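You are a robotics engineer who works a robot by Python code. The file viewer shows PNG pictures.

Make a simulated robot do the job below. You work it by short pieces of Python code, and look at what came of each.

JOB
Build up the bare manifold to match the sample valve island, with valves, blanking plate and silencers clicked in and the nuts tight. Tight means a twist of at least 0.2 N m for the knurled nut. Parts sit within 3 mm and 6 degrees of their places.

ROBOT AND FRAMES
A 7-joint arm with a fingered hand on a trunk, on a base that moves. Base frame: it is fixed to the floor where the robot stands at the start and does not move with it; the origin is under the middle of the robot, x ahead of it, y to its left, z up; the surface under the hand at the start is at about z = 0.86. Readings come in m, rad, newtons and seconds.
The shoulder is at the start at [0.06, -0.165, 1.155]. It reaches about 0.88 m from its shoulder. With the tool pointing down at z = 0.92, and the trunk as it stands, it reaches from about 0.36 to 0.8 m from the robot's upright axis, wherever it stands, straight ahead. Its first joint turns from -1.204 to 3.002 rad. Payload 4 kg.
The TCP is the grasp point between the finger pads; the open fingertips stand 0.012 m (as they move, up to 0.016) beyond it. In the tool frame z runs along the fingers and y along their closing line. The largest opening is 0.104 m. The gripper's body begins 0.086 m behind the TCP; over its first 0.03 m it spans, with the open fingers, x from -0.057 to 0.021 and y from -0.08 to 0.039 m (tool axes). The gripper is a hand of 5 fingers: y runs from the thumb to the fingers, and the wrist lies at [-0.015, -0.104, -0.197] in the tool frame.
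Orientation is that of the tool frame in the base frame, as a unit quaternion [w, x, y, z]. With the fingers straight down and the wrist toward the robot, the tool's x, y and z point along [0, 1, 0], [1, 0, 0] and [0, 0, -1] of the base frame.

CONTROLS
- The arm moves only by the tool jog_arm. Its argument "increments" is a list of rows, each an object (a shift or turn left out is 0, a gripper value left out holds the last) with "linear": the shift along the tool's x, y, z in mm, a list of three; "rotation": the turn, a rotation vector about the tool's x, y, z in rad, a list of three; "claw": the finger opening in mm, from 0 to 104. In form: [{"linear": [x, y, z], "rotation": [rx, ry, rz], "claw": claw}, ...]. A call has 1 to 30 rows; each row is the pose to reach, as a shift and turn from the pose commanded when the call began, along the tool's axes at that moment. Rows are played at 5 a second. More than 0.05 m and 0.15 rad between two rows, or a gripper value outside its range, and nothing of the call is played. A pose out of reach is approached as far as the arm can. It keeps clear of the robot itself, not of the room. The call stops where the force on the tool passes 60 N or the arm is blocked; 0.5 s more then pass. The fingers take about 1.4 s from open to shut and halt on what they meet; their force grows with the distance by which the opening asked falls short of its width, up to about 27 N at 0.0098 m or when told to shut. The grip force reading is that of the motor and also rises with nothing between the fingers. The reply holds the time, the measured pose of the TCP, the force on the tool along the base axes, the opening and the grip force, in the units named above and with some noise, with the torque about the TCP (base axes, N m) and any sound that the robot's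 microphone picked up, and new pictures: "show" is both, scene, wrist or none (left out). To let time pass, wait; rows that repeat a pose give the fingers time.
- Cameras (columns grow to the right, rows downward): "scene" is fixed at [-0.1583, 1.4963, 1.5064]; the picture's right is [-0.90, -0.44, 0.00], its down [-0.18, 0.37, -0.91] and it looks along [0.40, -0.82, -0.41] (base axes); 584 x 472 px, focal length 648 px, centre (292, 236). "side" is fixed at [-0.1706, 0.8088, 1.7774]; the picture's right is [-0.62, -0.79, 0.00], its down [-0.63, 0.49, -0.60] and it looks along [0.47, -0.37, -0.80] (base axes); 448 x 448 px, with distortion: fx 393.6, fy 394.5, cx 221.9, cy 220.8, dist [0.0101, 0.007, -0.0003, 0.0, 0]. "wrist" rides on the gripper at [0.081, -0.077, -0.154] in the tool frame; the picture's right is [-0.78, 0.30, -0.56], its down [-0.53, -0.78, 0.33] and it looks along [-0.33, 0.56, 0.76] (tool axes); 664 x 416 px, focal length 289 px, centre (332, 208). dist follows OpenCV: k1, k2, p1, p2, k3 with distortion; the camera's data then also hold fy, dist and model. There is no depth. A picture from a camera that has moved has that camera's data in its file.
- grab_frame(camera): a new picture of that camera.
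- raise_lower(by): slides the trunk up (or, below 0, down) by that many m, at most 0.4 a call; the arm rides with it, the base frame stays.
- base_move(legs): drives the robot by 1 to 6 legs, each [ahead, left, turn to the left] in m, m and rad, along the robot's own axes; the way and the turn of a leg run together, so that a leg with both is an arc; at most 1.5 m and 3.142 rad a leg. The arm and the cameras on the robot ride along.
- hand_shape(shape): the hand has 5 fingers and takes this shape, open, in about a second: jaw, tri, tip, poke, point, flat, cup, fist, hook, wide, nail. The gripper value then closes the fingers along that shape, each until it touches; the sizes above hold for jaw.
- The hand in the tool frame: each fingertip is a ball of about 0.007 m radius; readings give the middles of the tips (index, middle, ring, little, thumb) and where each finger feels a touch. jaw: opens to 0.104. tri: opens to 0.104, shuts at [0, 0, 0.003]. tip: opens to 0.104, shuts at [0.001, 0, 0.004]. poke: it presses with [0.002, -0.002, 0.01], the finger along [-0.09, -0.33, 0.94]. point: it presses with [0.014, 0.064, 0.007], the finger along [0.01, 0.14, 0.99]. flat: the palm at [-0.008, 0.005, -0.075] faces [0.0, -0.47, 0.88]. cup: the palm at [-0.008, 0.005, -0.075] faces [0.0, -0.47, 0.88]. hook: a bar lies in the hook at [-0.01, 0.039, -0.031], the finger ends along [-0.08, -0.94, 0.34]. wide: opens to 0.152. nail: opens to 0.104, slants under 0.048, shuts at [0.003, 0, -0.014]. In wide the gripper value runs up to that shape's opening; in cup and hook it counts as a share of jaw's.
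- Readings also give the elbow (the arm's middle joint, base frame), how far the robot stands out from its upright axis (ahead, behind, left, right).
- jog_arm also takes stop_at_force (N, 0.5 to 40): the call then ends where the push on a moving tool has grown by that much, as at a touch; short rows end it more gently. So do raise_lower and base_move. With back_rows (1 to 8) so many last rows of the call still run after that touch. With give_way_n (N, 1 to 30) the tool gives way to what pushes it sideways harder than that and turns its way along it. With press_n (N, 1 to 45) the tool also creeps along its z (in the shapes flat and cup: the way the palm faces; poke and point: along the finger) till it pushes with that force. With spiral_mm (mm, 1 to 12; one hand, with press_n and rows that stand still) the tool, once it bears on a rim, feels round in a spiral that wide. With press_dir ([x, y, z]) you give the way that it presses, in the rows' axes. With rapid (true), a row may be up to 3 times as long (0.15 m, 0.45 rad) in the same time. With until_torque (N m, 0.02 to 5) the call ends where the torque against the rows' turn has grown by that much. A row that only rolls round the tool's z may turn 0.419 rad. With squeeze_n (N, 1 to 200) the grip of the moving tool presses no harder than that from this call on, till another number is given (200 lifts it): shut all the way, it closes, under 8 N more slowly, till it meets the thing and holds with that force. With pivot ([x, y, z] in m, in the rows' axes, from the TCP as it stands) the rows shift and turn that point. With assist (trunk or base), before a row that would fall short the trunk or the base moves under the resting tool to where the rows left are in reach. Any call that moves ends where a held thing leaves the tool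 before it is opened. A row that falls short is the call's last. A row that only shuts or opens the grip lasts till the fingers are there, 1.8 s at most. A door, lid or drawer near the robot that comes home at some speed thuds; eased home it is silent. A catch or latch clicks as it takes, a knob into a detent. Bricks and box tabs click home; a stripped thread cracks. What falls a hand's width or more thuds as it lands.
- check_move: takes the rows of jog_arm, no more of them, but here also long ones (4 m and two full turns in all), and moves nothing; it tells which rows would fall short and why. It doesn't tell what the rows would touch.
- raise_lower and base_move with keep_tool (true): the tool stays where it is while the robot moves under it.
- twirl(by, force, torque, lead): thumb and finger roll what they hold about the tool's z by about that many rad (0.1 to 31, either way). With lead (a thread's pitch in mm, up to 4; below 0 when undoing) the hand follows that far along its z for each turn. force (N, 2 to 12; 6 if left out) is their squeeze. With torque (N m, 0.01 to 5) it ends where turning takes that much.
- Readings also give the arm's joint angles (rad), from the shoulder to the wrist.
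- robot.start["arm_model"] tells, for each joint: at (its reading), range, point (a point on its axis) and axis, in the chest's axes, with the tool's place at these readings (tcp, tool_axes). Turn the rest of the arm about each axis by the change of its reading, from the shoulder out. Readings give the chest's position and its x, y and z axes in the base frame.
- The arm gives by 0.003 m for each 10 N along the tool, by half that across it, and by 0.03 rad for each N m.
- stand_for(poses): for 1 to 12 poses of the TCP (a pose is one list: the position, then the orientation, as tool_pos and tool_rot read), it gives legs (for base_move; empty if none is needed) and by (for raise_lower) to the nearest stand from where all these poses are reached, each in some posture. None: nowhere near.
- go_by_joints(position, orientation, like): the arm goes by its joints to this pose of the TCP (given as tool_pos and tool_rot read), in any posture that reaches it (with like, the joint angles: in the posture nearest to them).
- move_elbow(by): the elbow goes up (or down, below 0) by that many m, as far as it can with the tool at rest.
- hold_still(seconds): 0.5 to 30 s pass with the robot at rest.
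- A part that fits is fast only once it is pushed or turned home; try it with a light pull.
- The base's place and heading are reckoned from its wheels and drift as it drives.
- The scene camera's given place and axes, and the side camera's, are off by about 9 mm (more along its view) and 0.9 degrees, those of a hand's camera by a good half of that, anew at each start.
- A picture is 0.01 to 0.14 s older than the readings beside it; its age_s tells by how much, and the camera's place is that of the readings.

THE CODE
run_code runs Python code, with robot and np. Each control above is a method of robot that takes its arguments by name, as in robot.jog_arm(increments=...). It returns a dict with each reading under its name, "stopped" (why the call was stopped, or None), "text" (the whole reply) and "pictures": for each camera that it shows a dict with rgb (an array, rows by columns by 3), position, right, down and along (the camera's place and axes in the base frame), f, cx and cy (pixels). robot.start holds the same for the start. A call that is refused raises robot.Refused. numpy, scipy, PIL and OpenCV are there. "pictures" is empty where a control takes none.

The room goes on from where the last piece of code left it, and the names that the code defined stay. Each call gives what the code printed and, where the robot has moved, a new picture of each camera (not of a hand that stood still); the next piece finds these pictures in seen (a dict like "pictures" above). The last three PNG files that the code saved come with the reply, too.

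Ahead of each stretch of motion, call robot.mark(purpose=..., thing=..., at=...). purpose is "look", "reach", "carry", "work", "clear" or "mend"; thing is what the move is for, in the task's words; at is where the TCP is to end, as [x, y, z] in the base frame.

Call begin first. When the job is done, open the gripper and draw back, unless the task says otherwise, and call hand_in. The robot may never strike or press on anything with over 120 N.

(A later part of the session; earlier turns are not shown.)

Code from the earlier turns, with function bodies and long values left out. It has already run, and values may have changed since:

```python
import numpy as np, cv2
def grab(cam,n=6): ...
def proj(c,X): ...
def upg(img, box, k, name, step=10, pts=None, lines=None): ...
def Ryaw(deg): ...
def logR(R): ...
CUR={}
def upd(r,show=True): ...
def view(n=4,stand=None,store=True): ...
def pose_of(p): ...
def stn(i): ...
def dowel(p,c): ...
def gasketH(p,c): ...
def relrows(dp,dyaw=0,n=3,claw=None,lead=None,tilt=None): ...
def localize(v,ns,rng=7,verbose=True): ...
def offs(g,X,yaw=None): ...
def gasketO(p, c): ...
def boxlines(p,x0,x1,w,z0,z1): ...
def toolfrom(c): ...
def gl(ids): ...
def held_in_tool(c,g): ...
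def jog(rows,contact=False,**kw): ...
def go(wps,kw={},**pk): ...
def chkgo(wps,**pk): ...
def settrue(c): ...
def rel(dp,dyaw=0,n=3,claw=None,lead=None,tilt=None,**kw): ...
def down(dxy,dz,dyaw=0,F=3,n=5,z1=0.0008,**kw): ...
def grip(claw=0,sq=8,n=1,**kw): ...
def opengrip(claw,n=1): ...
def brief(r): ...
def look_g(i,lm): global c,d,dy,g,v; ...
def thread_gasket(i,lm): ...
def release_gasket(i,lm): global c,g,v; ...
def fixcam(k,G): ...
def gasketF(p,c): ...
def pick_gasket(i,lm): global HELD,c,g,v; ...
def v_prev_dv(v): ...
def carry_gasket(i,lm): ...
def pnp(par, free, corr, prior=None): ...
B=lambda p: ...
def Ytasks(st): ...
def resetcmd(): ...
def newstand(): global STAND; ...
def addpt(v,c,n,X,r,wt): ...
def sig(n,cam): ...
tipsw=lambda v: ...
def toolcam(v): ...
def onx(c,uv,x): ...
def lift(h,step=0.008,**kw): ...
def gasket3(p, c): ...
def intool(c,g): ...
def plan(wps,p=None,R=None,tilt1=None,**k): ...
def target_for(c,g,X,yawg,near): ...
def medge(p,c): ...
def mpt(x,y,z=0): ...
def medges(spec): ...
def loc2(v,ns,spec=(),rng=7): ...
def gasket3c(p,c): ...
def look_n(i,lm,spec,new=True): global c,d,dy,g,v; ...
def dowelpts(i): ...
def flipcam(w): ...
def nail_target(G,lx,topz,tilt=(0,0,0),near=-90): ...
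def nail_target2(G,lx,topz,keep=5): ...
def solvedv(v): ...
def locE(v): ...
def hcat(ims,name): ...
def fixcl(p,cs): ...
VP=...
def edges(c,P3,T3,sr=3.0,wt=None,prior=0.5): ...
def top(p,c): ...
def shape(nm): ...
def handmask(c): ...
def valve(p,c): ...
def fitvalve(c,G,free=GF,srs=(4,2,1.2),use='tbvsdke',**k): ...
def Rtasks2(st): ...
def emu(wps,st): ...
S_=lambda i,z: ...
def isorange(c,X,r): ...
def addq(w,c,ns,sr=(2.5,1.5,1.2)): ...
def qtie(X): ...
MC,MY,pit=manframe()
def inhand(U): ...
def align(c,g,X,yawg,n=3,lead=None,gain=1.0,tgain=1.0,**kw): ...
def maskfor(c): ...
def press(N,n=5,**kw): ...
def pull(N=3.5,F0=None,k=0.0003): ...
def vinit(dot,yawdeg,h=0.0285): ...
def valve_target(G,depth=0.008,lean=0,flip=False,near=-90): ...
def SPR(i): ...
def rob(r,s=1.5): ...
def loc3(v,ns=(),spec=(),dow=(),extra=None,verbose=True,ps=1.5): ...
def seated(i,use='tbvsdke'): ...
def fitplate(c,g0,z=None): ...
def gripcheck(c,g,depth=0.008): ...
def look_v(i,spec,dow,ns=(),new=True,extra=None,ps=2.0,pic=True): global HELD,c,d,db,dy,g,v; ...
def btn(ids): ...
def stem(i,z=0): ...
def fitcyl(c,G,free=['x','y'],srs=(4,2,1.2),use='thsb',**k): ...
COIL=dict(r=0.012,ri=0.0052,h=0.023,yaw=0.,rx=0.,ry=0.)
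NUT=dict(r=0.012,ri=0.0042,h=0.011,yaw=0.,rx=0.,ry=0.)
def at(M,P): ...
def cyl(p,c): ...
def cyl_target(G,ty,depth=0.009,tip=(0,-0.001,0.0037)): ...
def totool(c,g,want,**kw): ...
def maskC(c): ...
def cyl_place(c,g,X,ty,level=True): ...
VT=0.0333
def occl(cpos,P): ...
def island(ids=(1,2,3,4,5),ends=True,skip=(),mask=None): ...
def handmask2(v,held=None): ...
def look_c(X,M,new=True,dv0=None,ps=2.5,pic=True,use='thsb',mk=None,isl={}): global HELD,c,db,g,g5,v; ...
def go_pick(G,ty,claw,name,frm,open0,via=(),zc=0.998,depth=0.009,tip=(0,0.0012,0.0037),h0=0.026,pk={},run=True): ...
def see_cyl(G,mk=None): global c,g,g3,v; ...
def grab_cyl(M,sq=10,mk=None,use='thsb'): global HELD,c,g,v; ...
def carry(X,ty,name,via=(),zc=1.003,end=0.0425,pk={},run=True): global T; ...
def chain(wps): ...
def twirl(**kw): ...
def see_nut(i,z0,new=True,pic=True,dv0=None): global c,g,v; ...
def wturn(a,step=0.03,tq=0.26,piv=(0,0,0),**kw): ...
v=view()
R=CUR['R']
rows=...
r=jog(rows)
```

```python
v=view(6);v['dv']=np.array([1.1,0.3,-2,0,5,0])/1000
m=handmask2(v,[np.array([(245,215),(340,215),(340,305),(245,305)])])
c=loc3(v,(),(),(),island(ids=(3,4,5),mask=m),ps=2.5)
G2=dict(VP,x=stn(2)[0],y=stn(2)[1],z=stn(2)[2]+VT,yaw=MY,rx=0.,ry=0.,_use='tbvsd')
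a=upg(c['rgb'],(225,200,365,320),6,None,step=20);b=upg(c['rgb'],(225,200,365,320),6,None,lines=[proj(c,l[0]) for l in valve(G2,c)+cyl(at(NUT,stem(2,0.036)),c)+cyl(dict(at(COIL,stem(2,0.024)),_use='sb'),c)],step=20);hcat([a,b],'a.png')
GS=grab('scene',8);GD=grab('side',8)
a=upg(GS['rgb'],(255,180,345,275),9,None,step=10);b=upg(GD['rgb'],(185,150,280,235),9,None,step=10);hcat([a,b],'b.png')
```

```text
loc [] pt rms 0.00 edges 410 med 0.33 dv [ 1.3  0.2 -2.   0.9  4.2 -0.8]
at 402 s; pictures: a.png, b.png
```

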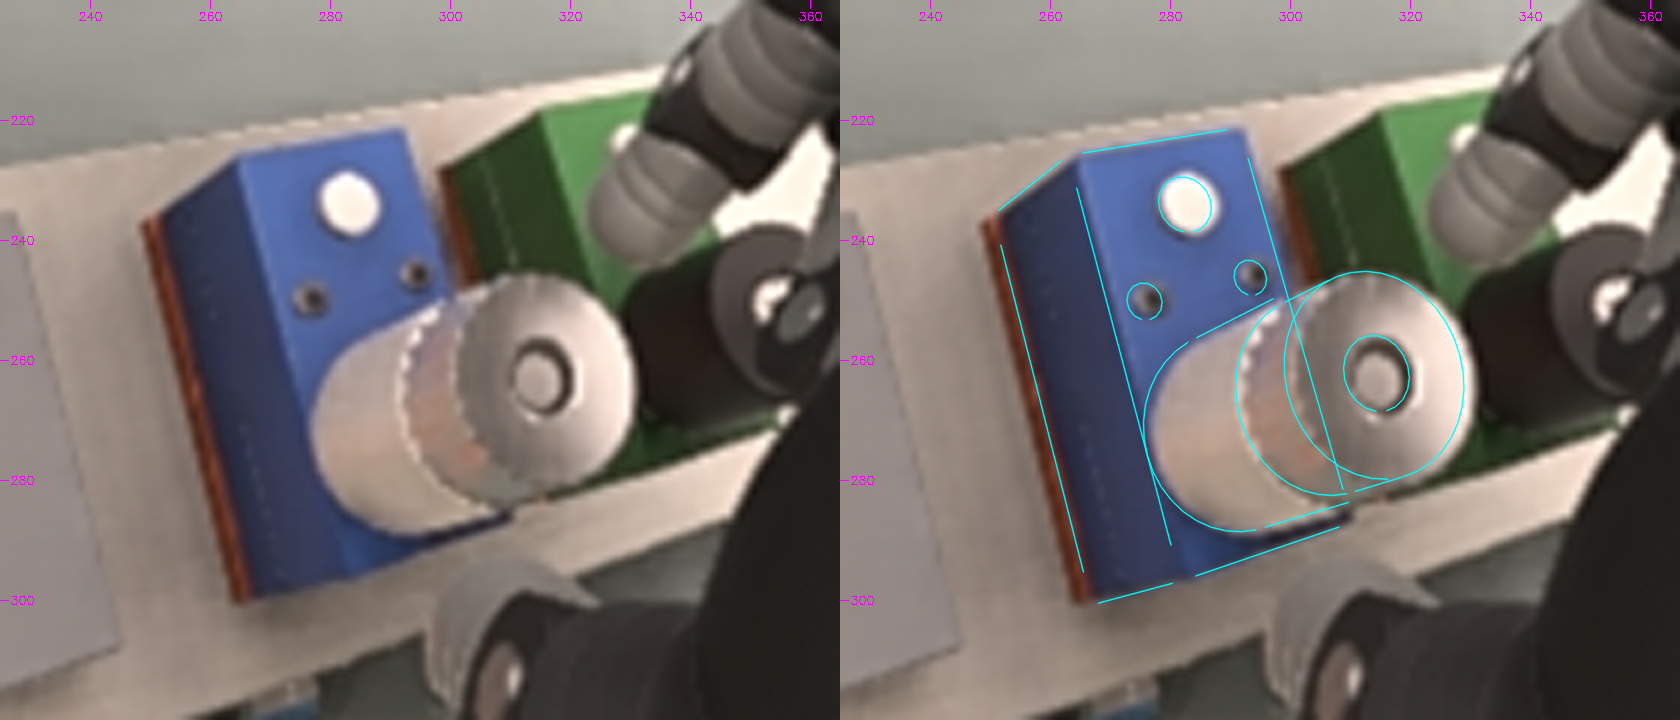

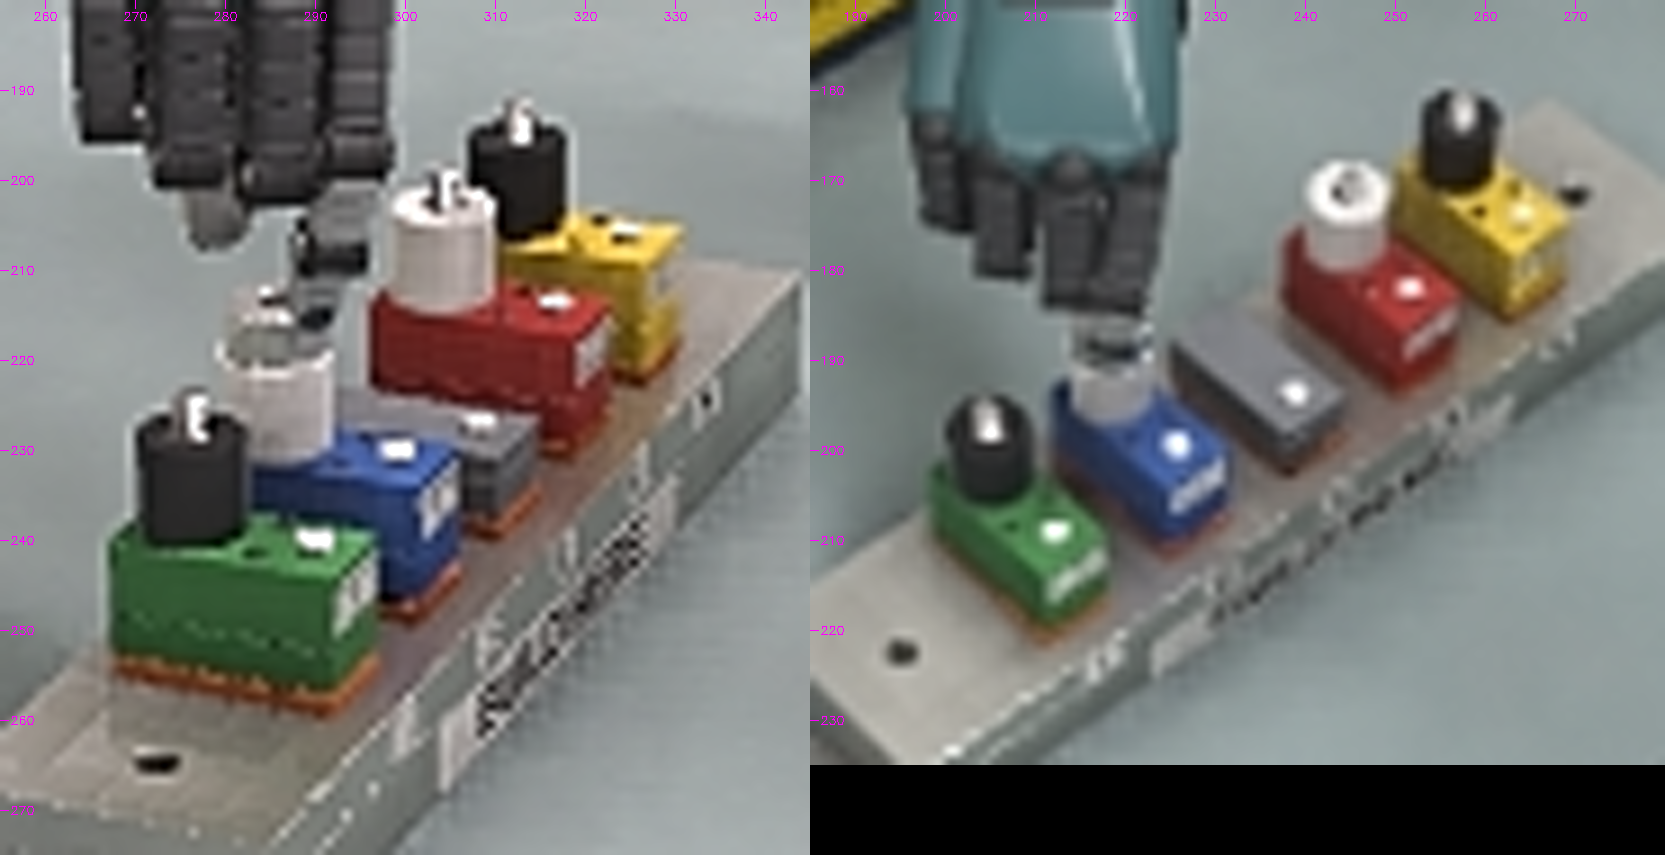

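```python
c['mask']=maskfor(c);g=fitcyl(c,at(NUT,stem(2,0.037)),['x','y','z'],srs=(3,2,1.2),prior={'z':(stem(2,0.037)[2],0.0005)});print((pose_of(g)[:3]-stem(2))*1000)
o=intool(c,g)[0];p,R=toolfrom(c);dp=R@o-Ryaw(-188)@np.array([0,0,0.0145]);print(dp)
robot.mark(purpose="mend",thing="blue valve",at=[float(x) for x in CUR['p']+dp-[0,0,0.005]])
resetcmd()
r=go([(CUR['p']+[0,0,0.003]+0.3*dp*[1,1,0],CUR['yaw']+10,30),(CUR['p']+dp,-188,3)],acc=0.02,blend=0.005)
print(r['fingertips'])
see_nut(2,0.037,dv0=np.array([0.6,0.7,-1.5,5,6,-2])/1000)
```

```text
[ 0.9192  0.1786 37.7195]
[-0.0041  0.0026  0.0025]
t404.9 p [0.4044 0.3685 0.9846] yaw 171.7 tilt [-0.09 -0.07] F [0.6, 0.8, 0.2] T [0.02, -0.01, -0.02] w 0.0017 g 0.0 q [ 1.41  0.18 -1.44  1.24 -1.12  1.72  1.44]  {'turn': [1.396, -4.538]}
   err mm [ 2.6 -1.4  0.8]
[[0.0011, 0.0083, 0.0032], [-0.0084, -0.0041, -0.0463], [-0.0245, -0.0074, -0.0548], [-0.0364, -0.0083, -0.0619], [0.0, -0.0095, 0.0034]]
   loc [] pt rms 0.00 edges 538 med 0.40 dv [ 1.  -0.7 -1.3  1.5  8.6 -3.2]
   nut top above valve 36.58 (rms 0.88) free [ 0.2  -0.08 36.81] in tool [-0.7  1.6 15.1]
at 405 s; pictures: scene, wrist, side, a.png
```

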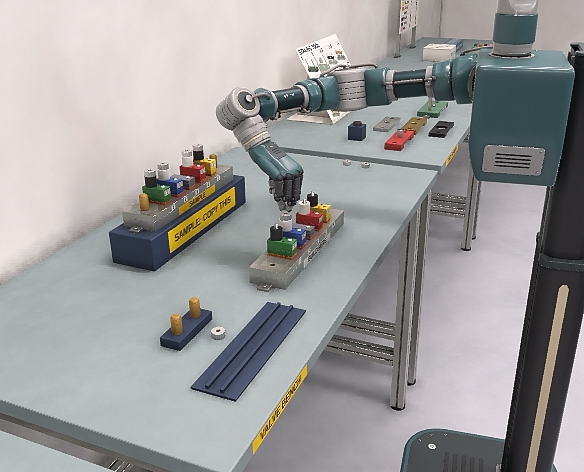

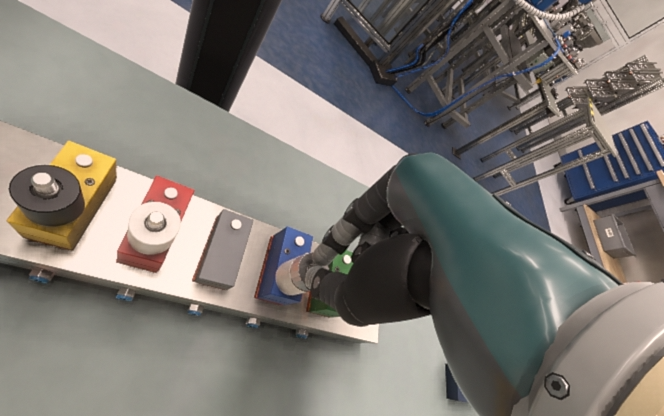

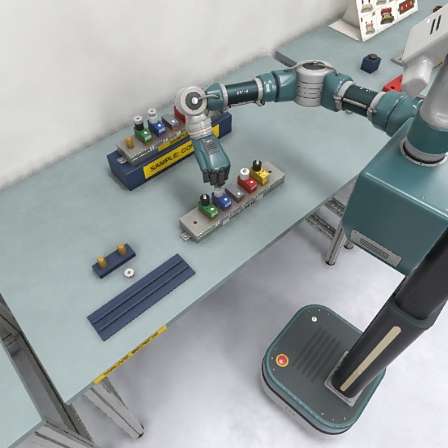

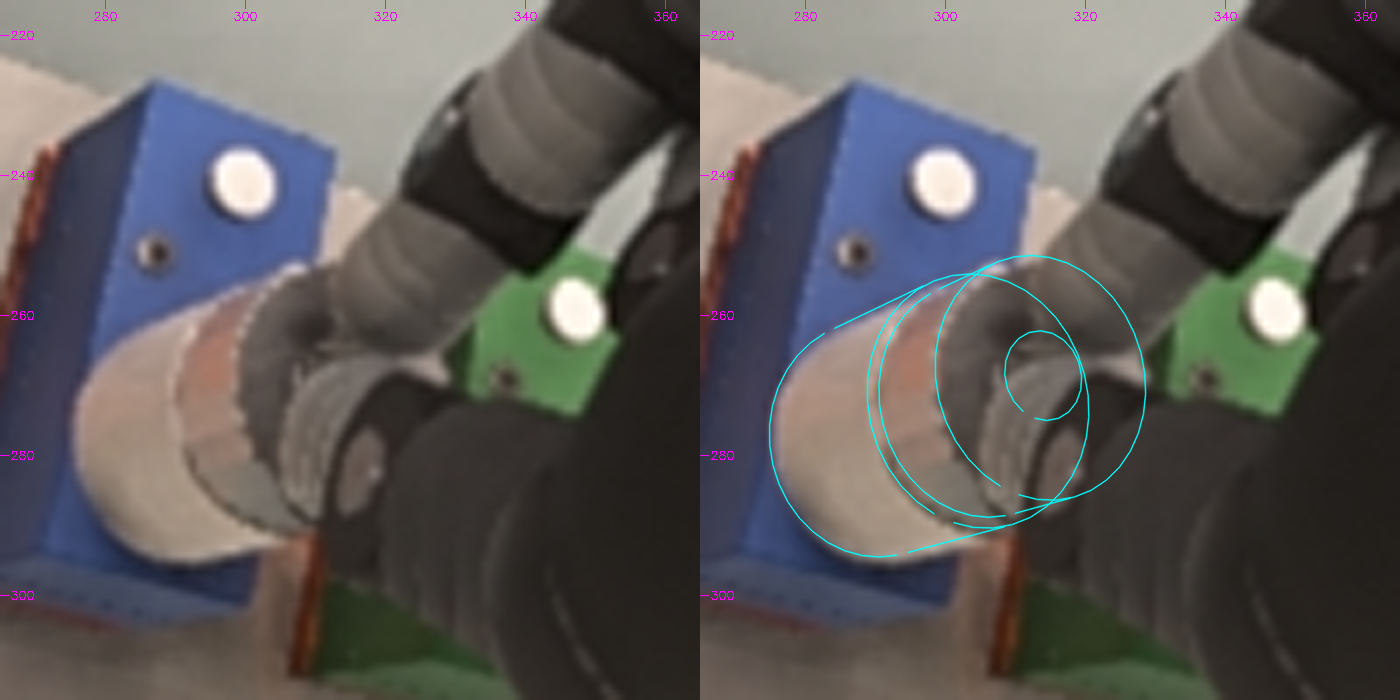

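```python
dp=CUR['R']@np.array([-0.0008,0.0018,0])
r=down(dp[:2],0.010,F=4,n=5,z1=0.001)
r=press(12,n=5)
see_nut(2,0.036)
```

```text
t406.4 p [0.402  0.3685 0.9792] yaw 171.8 tilt [-0.17 -0.15] F [-0.9, -0.1, 2.1] T [-0.02, -0.01, 0.0] w 0.0022 g 0.1 q [ 1.4   0.18 -1.45  1.24 -1.12  1.72  1.43] STOP:stopped in row 5: the force on the tool changed by as much as was asked; the commanded pose now lies on the row's line, as far along as the tool got {'touch': [[0.0042, 0.0099, 0.0116], None, None, None, None], 'turn': [1.396, -4.538], 'heard': 'snap'}
   asked [ -1.7   1.1 -10. ] moved [-2.4  0.  -5.4]
t407.9 p [0.402  0.3703 0.9789] yaw 171.8 tilt [-0.4   0.11] F [-1.5, 1.2, 12.0] T [-0.01, 0.15, 0.03] w 0.0035 g 0.1 q [ 1.4   0.18 -1.45  1.24 -1.12  1.72  1.43]  {'mean force': [-0.74, 0.15, 10.39], 'touch': [[0.0046, 0.0106, 0.0119], None, None, None, None], 'turn': [1.396, -4.538]}
    ['mean force: [-0.74, 0.15, 10.39]', 'fingertips: [[0.0011, 0.0072, 0.0042], [-0.009, -0.0034, -0.0475], [-0.0245, -0.0074, -0.0548], [-0.0373, -0.0082, -0.0621], [0.0, -0.0099, 0.0025]]']
   loc [] pt rms 0.00 edges 522 med 0.35 dv [ 1.1  0.8 -1.8  3.5  8.1 -2.7]
   nut top above valve 36.13 (rms 0.94) free [ 0.15  0.04 36.15] in tool [-0.1 -0.7 11.7]
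at 408 s; pictures: scene, wrist, side, a.png
```

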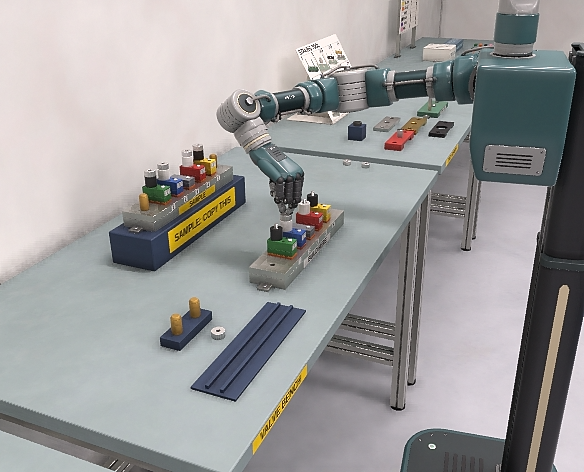

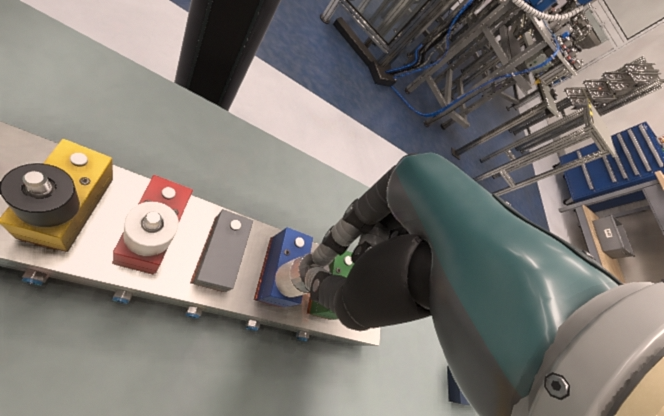

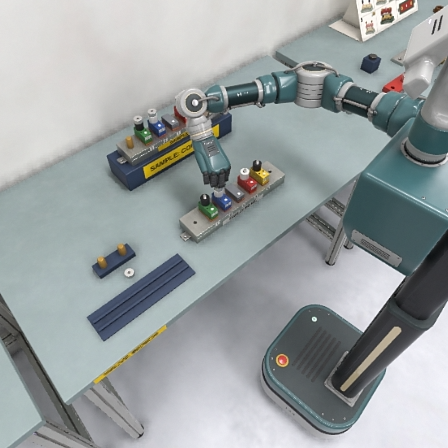

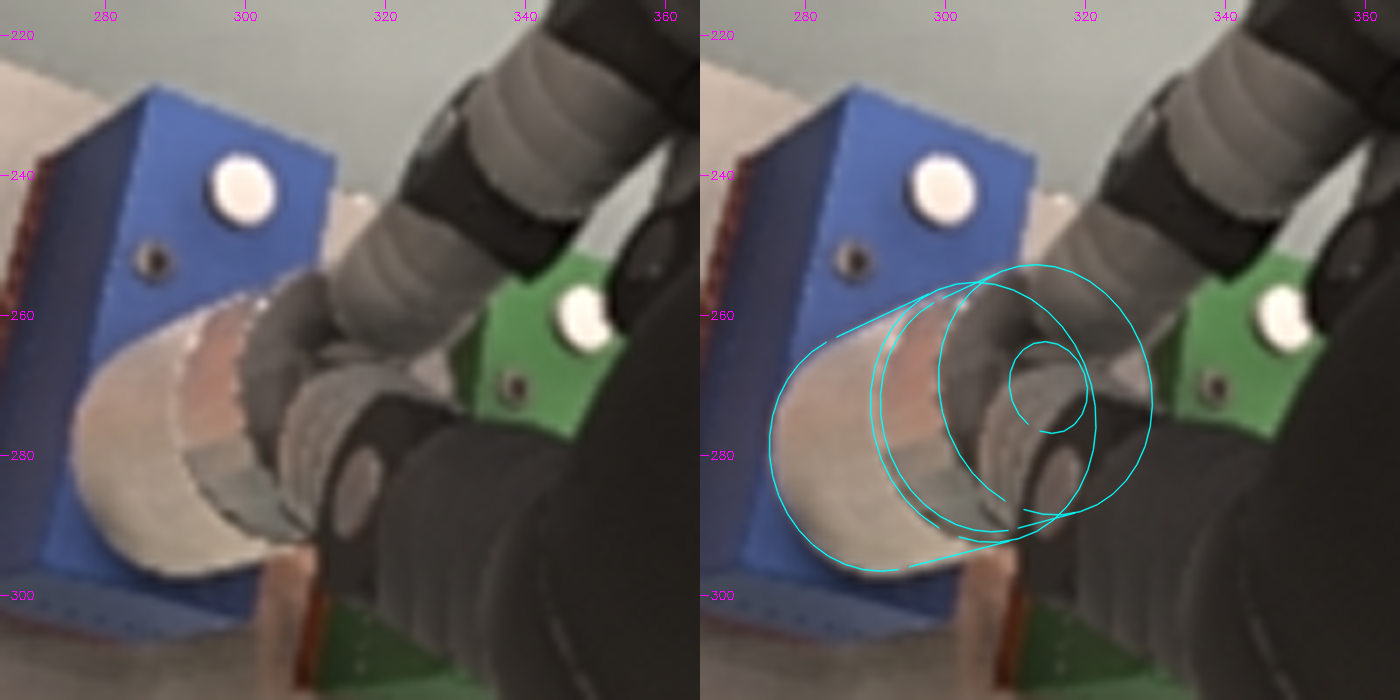

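```python
o=intool(c,g)[0];R=CUR['R'];z0=CUR['p'][2]
up_=0.0085;dn=o[2]+0.0028
rows=[{'linear':[float(x) for x in R.T@np.array([0,0,z])*1000],'claw':cl} for z,cl in((0.005,3),(up_,3),(up_,20),(up_,36),(up_,36))]
r=jog(rows,contact=True);resetcmd()
see_nut(2,0.036,pic=False)
o=intool(c,g)[0];WT_=np.array([0.0003,-0.0002,-0.0028]);dp=CUR['R']@(o-WT_)
robot.mark(purpose="mend",thing="knurled nut",at=[float(x) for x in CUR['p']+dp])
r=down(dp[:2]*0.7,-dp[2],F=3,n=4,z1=0.002)
see_nut(2,0.036)
```

```text
t410.5 p [0.4019 0.369  0.9832] yaw 171.7 tilt [-0.16  0.01] F [0.0, -1.0, 0.7] T [0.0, 0.0, 0.02] w 0.0344 g 0.0 q [ 1.4   0.18 -1.44  1.25 -1.12  1.72  1.44]  {'mean force': [-0.11, -0.06, 0.18], 'turn': [1.396, -4.538]}
   loc [] pt rms 0.00 edges 538 med 0.35 dv [ 1.1  0.2 -1.6  4.5  7.7 -3.2]
   nut top above valve 36.10 (rms 0.56) free [ 1.41 -1.55 39.25] in tool [-0.6 -0.  14.4]
t411.9 p [0.4018 0.3715 0.9652] yaw 171.7 tilt [-0.16  0.01] F [0.1, 0.6, -0.5] T [0.06, 0.0, -0.03] w 0.0344 g 0.0 q [ 1.38  0.18 -1.46  1.24 -1.14  1.7   1.42]  {'turn': [1.396, -4.538]}
   asked [ -0.1   0.6 -17.2] moved [ -0.1   2.5 -18. ]
   loc [] pt rms 0.00 edges 481 med 0.35 dv [ 0.6 -0.8 -1.8  6.7  6.4 -3.3]
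   nut top above valve 36.10 (rms 0.45) free [ 0.05 -0.02 36.16] in tool [ 0.6 -0.4 -2.9]
at 412 s; pictures: scene, wrist, side, a.png
```

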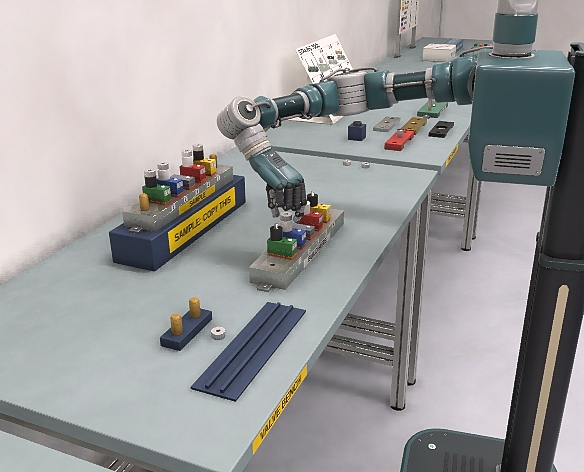

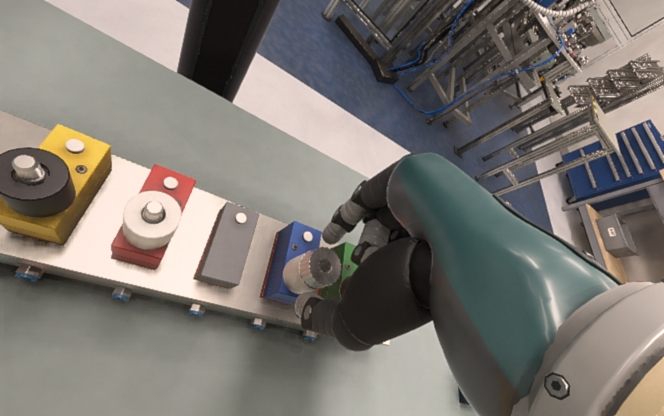

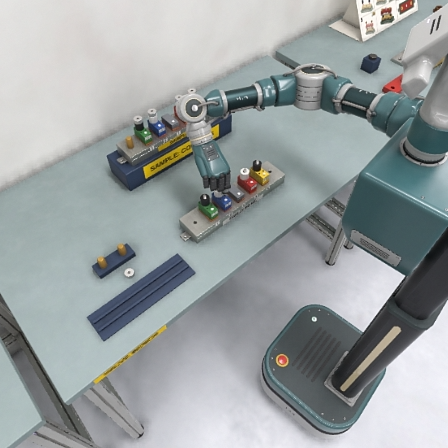

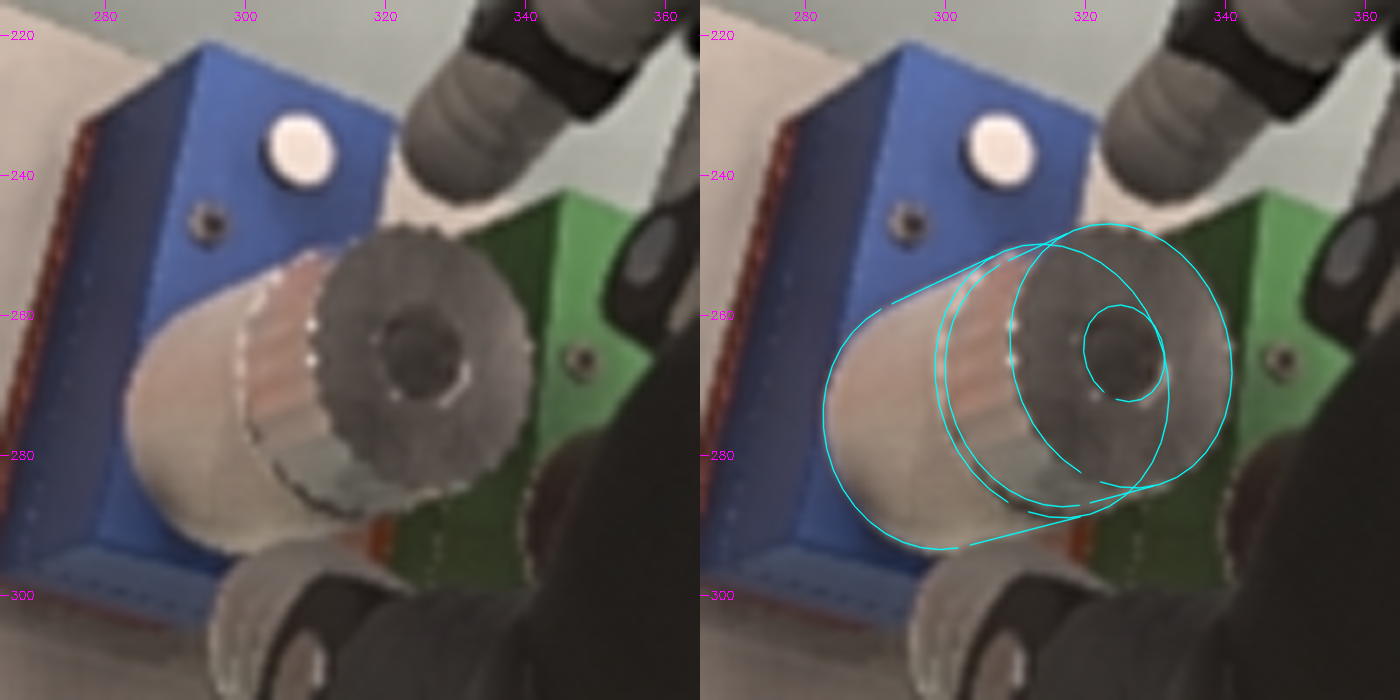

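```python
robot.mark(purpose="work",thing="knurled nut",at=[0.402,0.370,0.964])
def tighten(a=0.64,step=0.04,tq=0.23,piv=(0,0,0),dz=1.2,sq=22):
    r0=grip(0,sq,1)
    n=int(round(a/step));rows=[{'linear':[0,0,float(dz*min(1,(i+1)/10))],'rotation':[0,0,float(step*(i+1))]} for i in range(n)]
    y=CUR['yaw'];r=robot.jog_arm(increments=rows,until_torque=tq,pivot=[float(x) for x in piv])
    r2=robot.jog_arm(increments=[{'claw':34}])
    upd(r);resetcmd();print('   turned %.1f deg'%(y-CUR['yaw']),'tips',r['fingertips'][0],r['fingertips'][4])
    upd(r2);resetcmd();CUR['claw']=34;return r
r=tighten(piv=(0.0006,-0.0018,0))
see_nut(2,0.036)
```

```text
t413.4 p [0.4031 0.3718 0.9652] yaw 171.7 tilt [-0.16  0.01] F [1.0, 1.2, -0.4] T [0.02, -0.04, 0.0] w 0.0187 g 14.6 q [ 1.38  0.18 -1.46  1.24 -1.14  1.7   1.42]  {'mean force': [0.47, 0.51, 0.22], 'touch': [[0.0004, 0.0108, 0.0048], None, None, None, [0.0011, -0.013, 0.0028]], 'turn': [1.396, -4.538]}
   tips [[0.0003, 0.016, 0.0042], [-0.0094, -0.0029, -0.0529], [-0.0246, -0.0067, -0.0595], [-0.036, -0.0082, -0.0671], [0.0002, -0.0184, 0.0027]]
t415.5 p [0.3945 0.366  0.9633] yaw 157.3 tilt [-0.57 -0.79] F [-11.2, -0.1, -0.1] T [-0.05, -0.01, 0.03] w 0.0153 g 22.1 q [ 1.36  0.26 -1.45  1.35 -1.14  1.55  1.65] STOP:stopped in row 8: the torque grew by the amount asked; the commanded pose is now the measured one {'touch': [[0.0018, 0.0061, 0.0015], None, None, None, None], 'turn': [1.047, -4.712]}
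   turned 14.5 deg tips [0.0009, 0.0079, 0.0028] [0.0094, 0.0044, -0.005]
t417.4 p [0.3966 0.3679 0.962 ] yaw 157.2 tilt [-0.67 -0.86] F [-0.1, -1.4, -0.6] T [0.0, -0.03, -0.04] w 0.0509 g 0.0 q [ 1.36  0.26 -1.45  1.36 -1.14  1.55  1.66]  {'mean force': [-9.38, -1.28, 2.27], 'turn': [1.047, -4.887]}
   loc [] pt rms 0.00 edges 457 med 0.33 dv [ 0.9  1.8 -0.8  8.4  4.9 -1.2]
   nut top above valve 36.20 (rms 0.49) free [-0.48  0.82 34.9 ] in tool [-5.6 -4.5 -5.1]
at 418 s; pictures: scene, wrist, side, a.png
```

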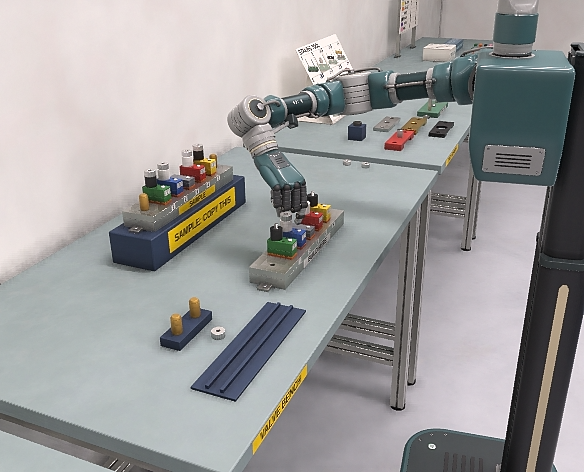

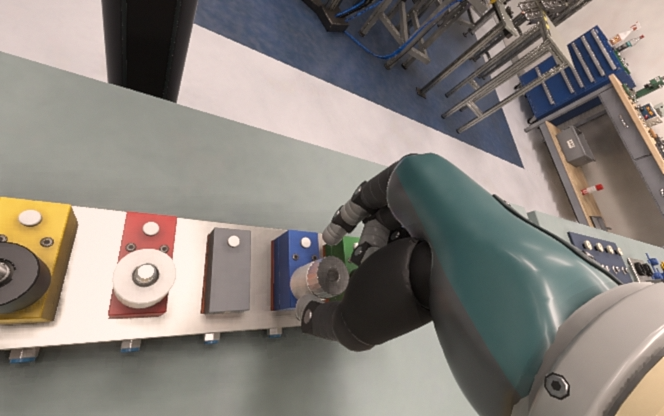

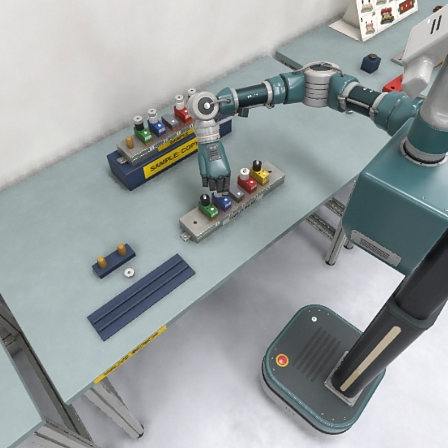

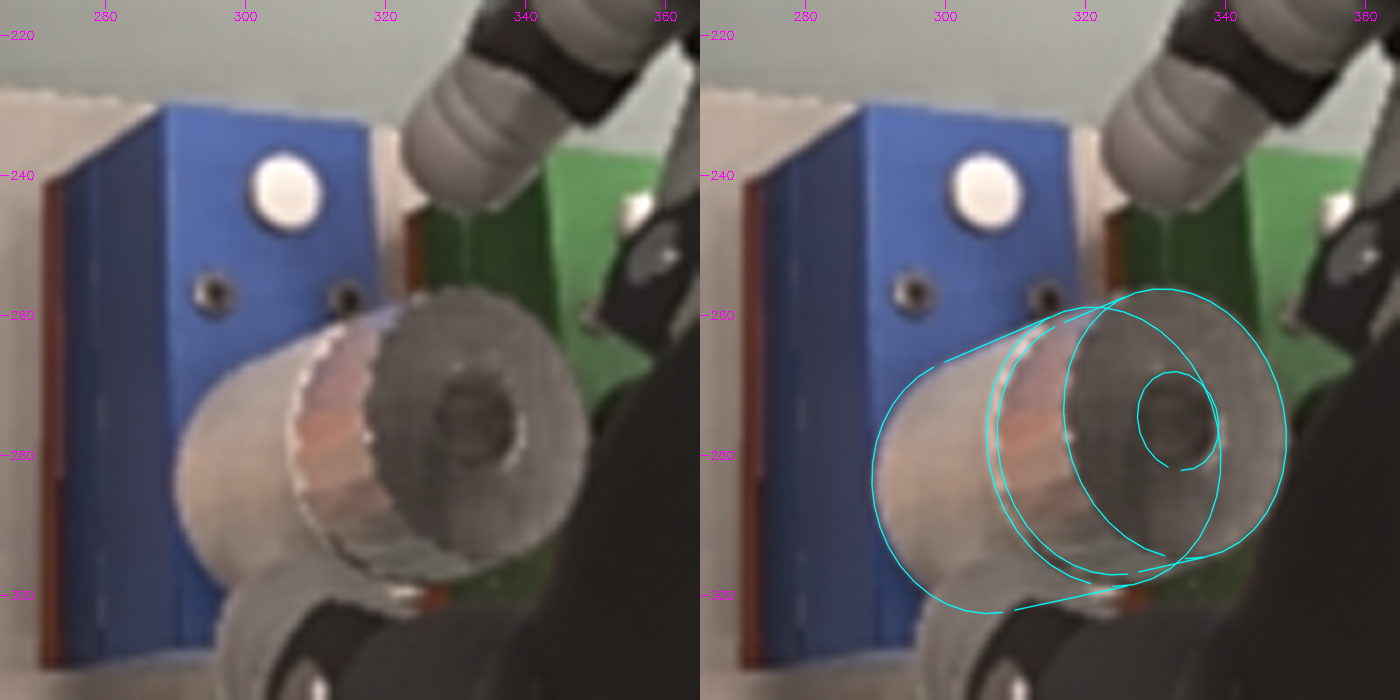

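```python
def centre_on(c,g,want,ty=None,claw=None,n=3):
    o=intool(c,g)[0];p,R=toolfrom(c);ty=CUR['yaw'] if ty is None else ty
    dp=R@o-Ryaw(ty)@np.array(want);tl=logR(Ryaw(CUR['yaw'])@CUR['R'].T);tl[2]=0
    return rel(dp,ty-CUR['yaw'],n=n,claw=claw,tilt=tl)
robot.mark(purpose="mend",thing="knurled nut",at=[0.402,0.370,0.9655])
r=centre_on(c,g,(0,-0.0002,-0.0022),ty=-190,claw=33,n=4);resetcmd()
see_nut(2,0.036,dv0=np.array([0.6,0,-1.5,6,6.5,-3])/1000)
```

```text
t418.8 p [0.4075 0.3692 0.9668] yaw 169.3 tilt [0.25 0.06] F [0.3, 0.2, 0.1] T [-0.01, 0.01, 0.01] w 0.0309 g 0.1 q [ 1.38  0.19 -1.46  1.24 -1.14  1.68  1.44]  {'turn': [1.396, -4.538]}
   asked [6.2 3.5 2.8] moved [10.9  1.3  4.8]
   loc [] pt rms 0.00 edges 486 med 0.36 dv [ 1.1 -0.1 -2.   5.9  7.3 -1.7]
   nut top above valve 35.93 (rms 0.44) free [ 0.36 -0.16 36.4 ] in tool [ 0.6  4.9 -1.4]
at 419 s; pictures: scene, wrist, side, a.png
```

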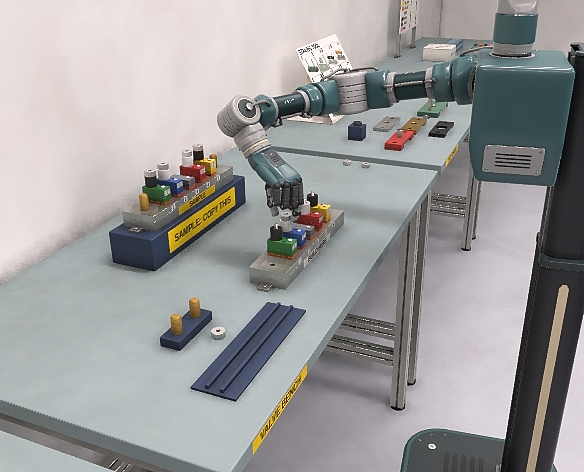

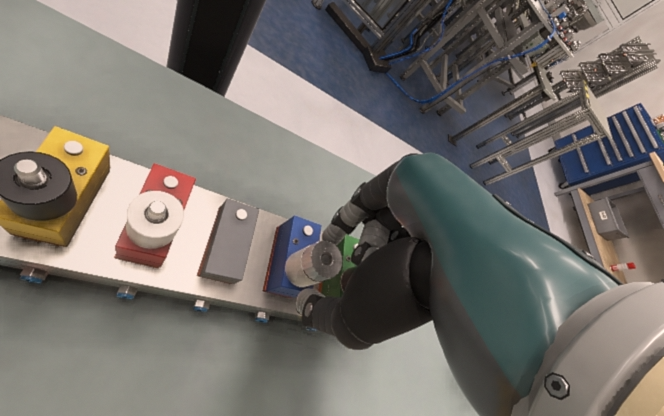

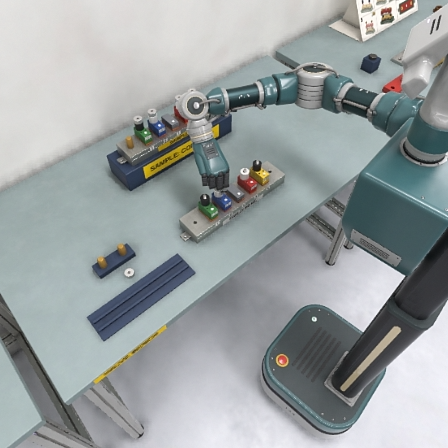

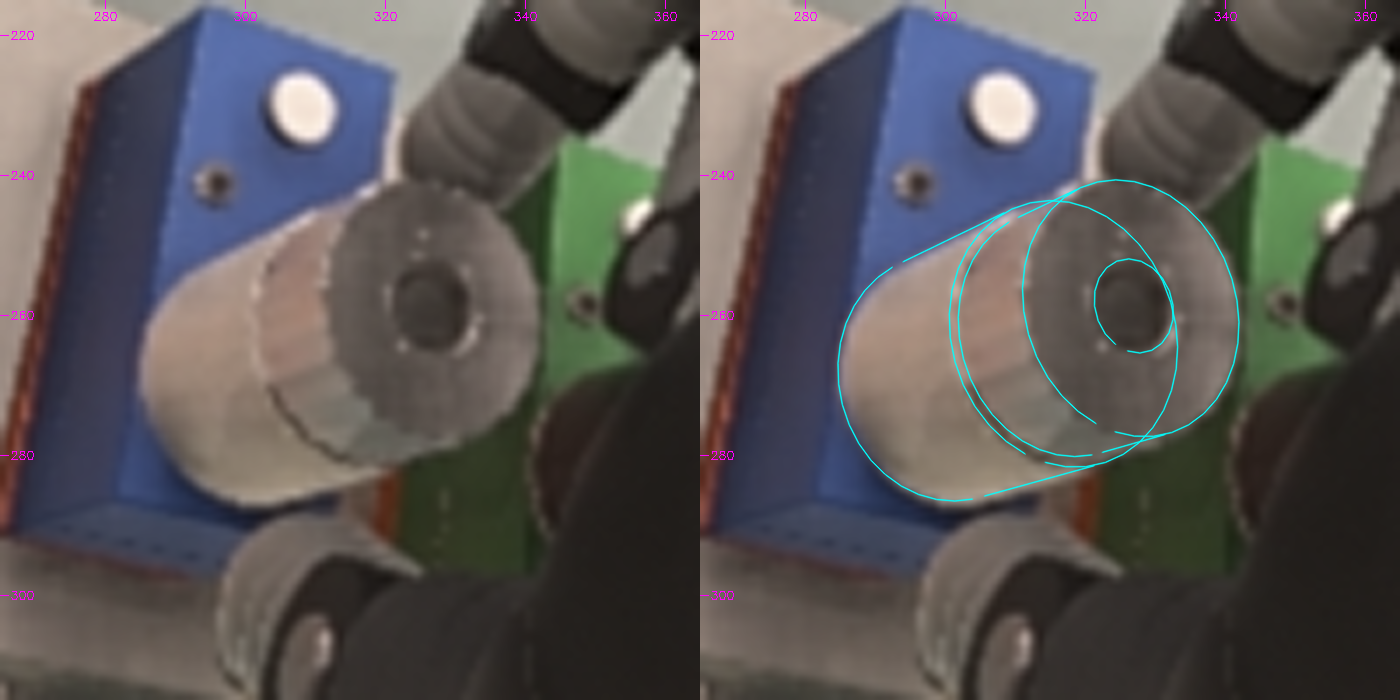

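```python
dp=CUR['R']@(intool(c,g)[0]-np.array([0,-0.0002,-0.0022]));r=rel(dp*[0.85,0.85,0.9],0,n=3);resetcmd()
see_nut(2,0.036)
```

```text
t419.7 p [0.4028 0.3681 0.9655] yaw 169.3 tilt [0.25 0.06] F [1.0, 0.2, -0.3] T [0.0, 0.03, 0.03] w 0.0311 g 0.0 q [ 1.38  0.2  -1.46  1.26 -1.14  1.67  1.46]  {'turn': [1.396, -4.538]}
   asked [-4.3  0.3 -0.7] moved [-4.7 -1.1 -1.3]
   loc [] pt rms 0.00 edges 479 med 0.34 dv [ 1.8  0.2 -1.   4.4  6.3 -2.8]
   nut top above valve 36.09 (rms 0.51) free [-0.03  0.18 35.84] in tool [-1.2  1.4 -2.3]
at 420 s; pictures: scene, wrist, side, a.png
```

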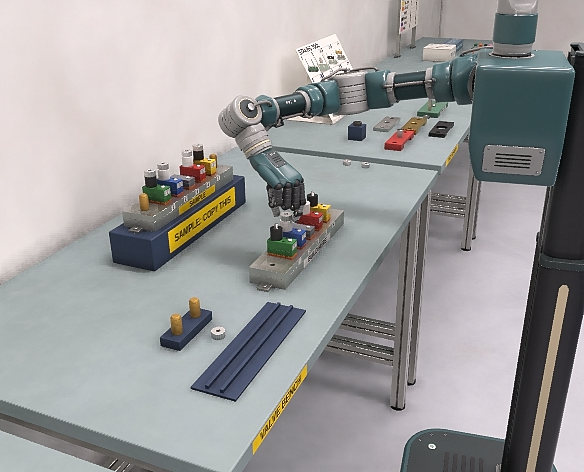

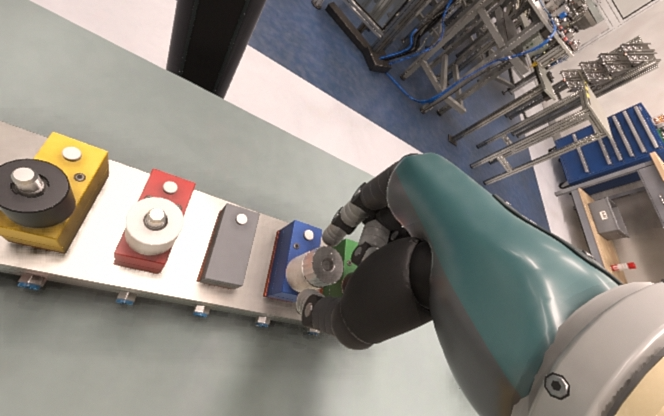

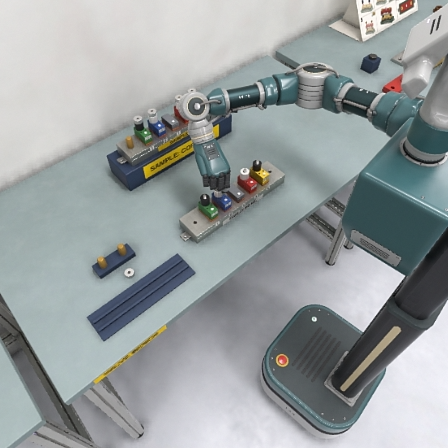

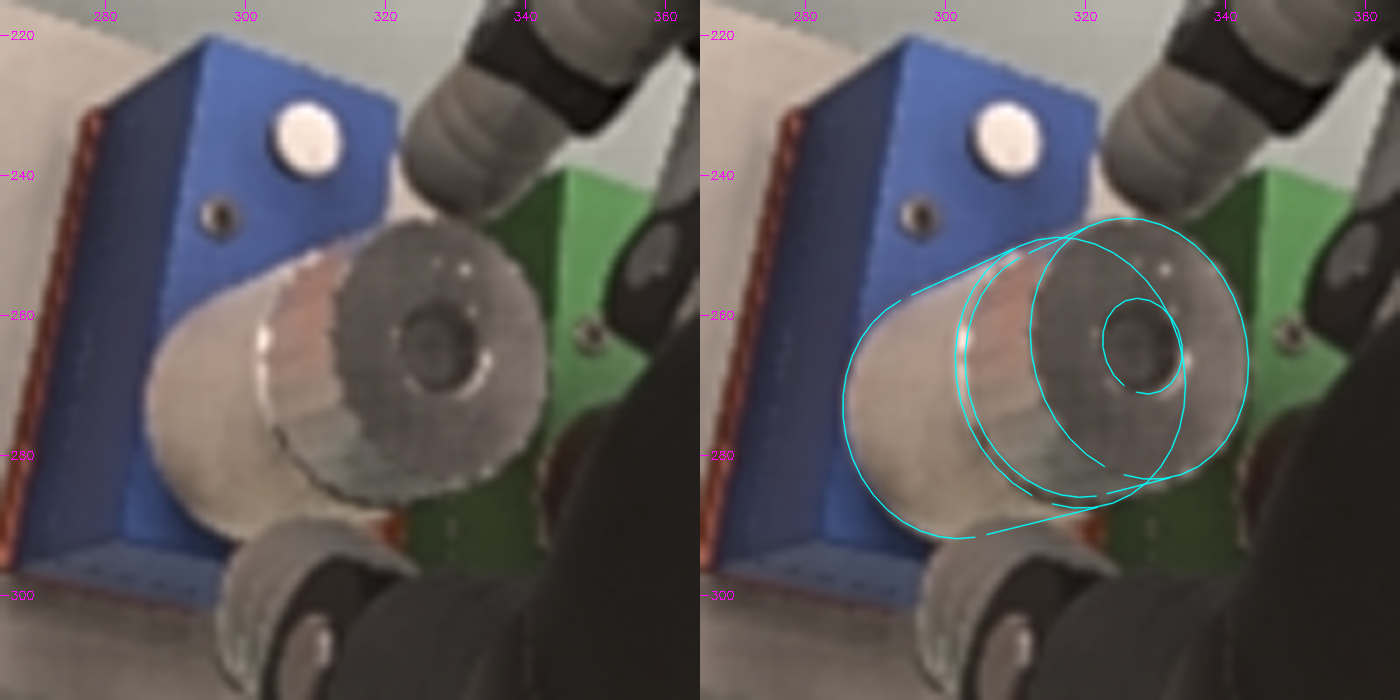

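```python
dp=CUR['R']@np.array([-0.0007,0.001,0]);r=rel(dp,0,n=2);resetcmd()
see_nut(2,0.036,pic=False)
robot.mark(purpose="work",thing="knurled nut",at=[0.402,0.370,0.9655])
r=twirl(by=1.2,force=12,torque=0.23,lead=1.0)
see_nut(2,0.036)
```

```text
t420.2 p [0.4022 0.3695 0.9654] yaw 169.1 tilt [0.25 0.06] F [-0.1, 0.1, -0.4] T [-0.02, 0.01, 0.01] w 0.0311 g 0.0 q [ 1.38  0.19 -1.46  1.26 -1.14  1.67  1.46]  {'turn': [1.396, -4.538]}
   asked [-0.9  0.9 -0. ] moved [-0.6  1.4 -0.1]
   loc [] pt rms 0.00 edges 484 med 0.34 dv [-0.5  1.4 -0.9  5.4  6.3 -2.1]
   nut top above valve 36.04 (rms 0.50) free [ 0.13 -0.22 36.39] in tool [ 0.   0.3 -1.6]
t450.2 p [0.4025 0.3699 0.9655] yaw -170.2 tilt [ 0.34 -0.13] F [0.5, 0.4, -0.5] T [0.02, 0.01, -0.02] w 0.0411 g 0.0 q [ 1.45  0.09 -1.56  1.16 -1.12  1.82  1.14] STOP:the twist at the wrist rose to the torque asked for {'fingers rolled': 0.803, 'strokes': 2}
    ['fingertips: [[0.0001, 0.0276, 0.0032], [-0.0091, -0.0033, -0.0465], [-0.0251, -0.0067, -0.0554], [-0.0373, -0.0074, -0.0625], [0.0002, -0.0282, 0.0036]]', 'fingers rolled: 0.803', 'strokes: 2', 'stopped: the twist at the wrist rose to the torque asked for']
   loc [] pt rms 0.00 edges 503 med 0.41 dv [ 0.5  0.1 -0.6  4.   9.7 -2.3]
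   nut top above valve 36.23 (rms 0.50) free [ 2.12 -1.51 39.83] in tool [-0.1  1.  -1.9]
at 450 s; pictures: scene, wrist, side, a.png
```

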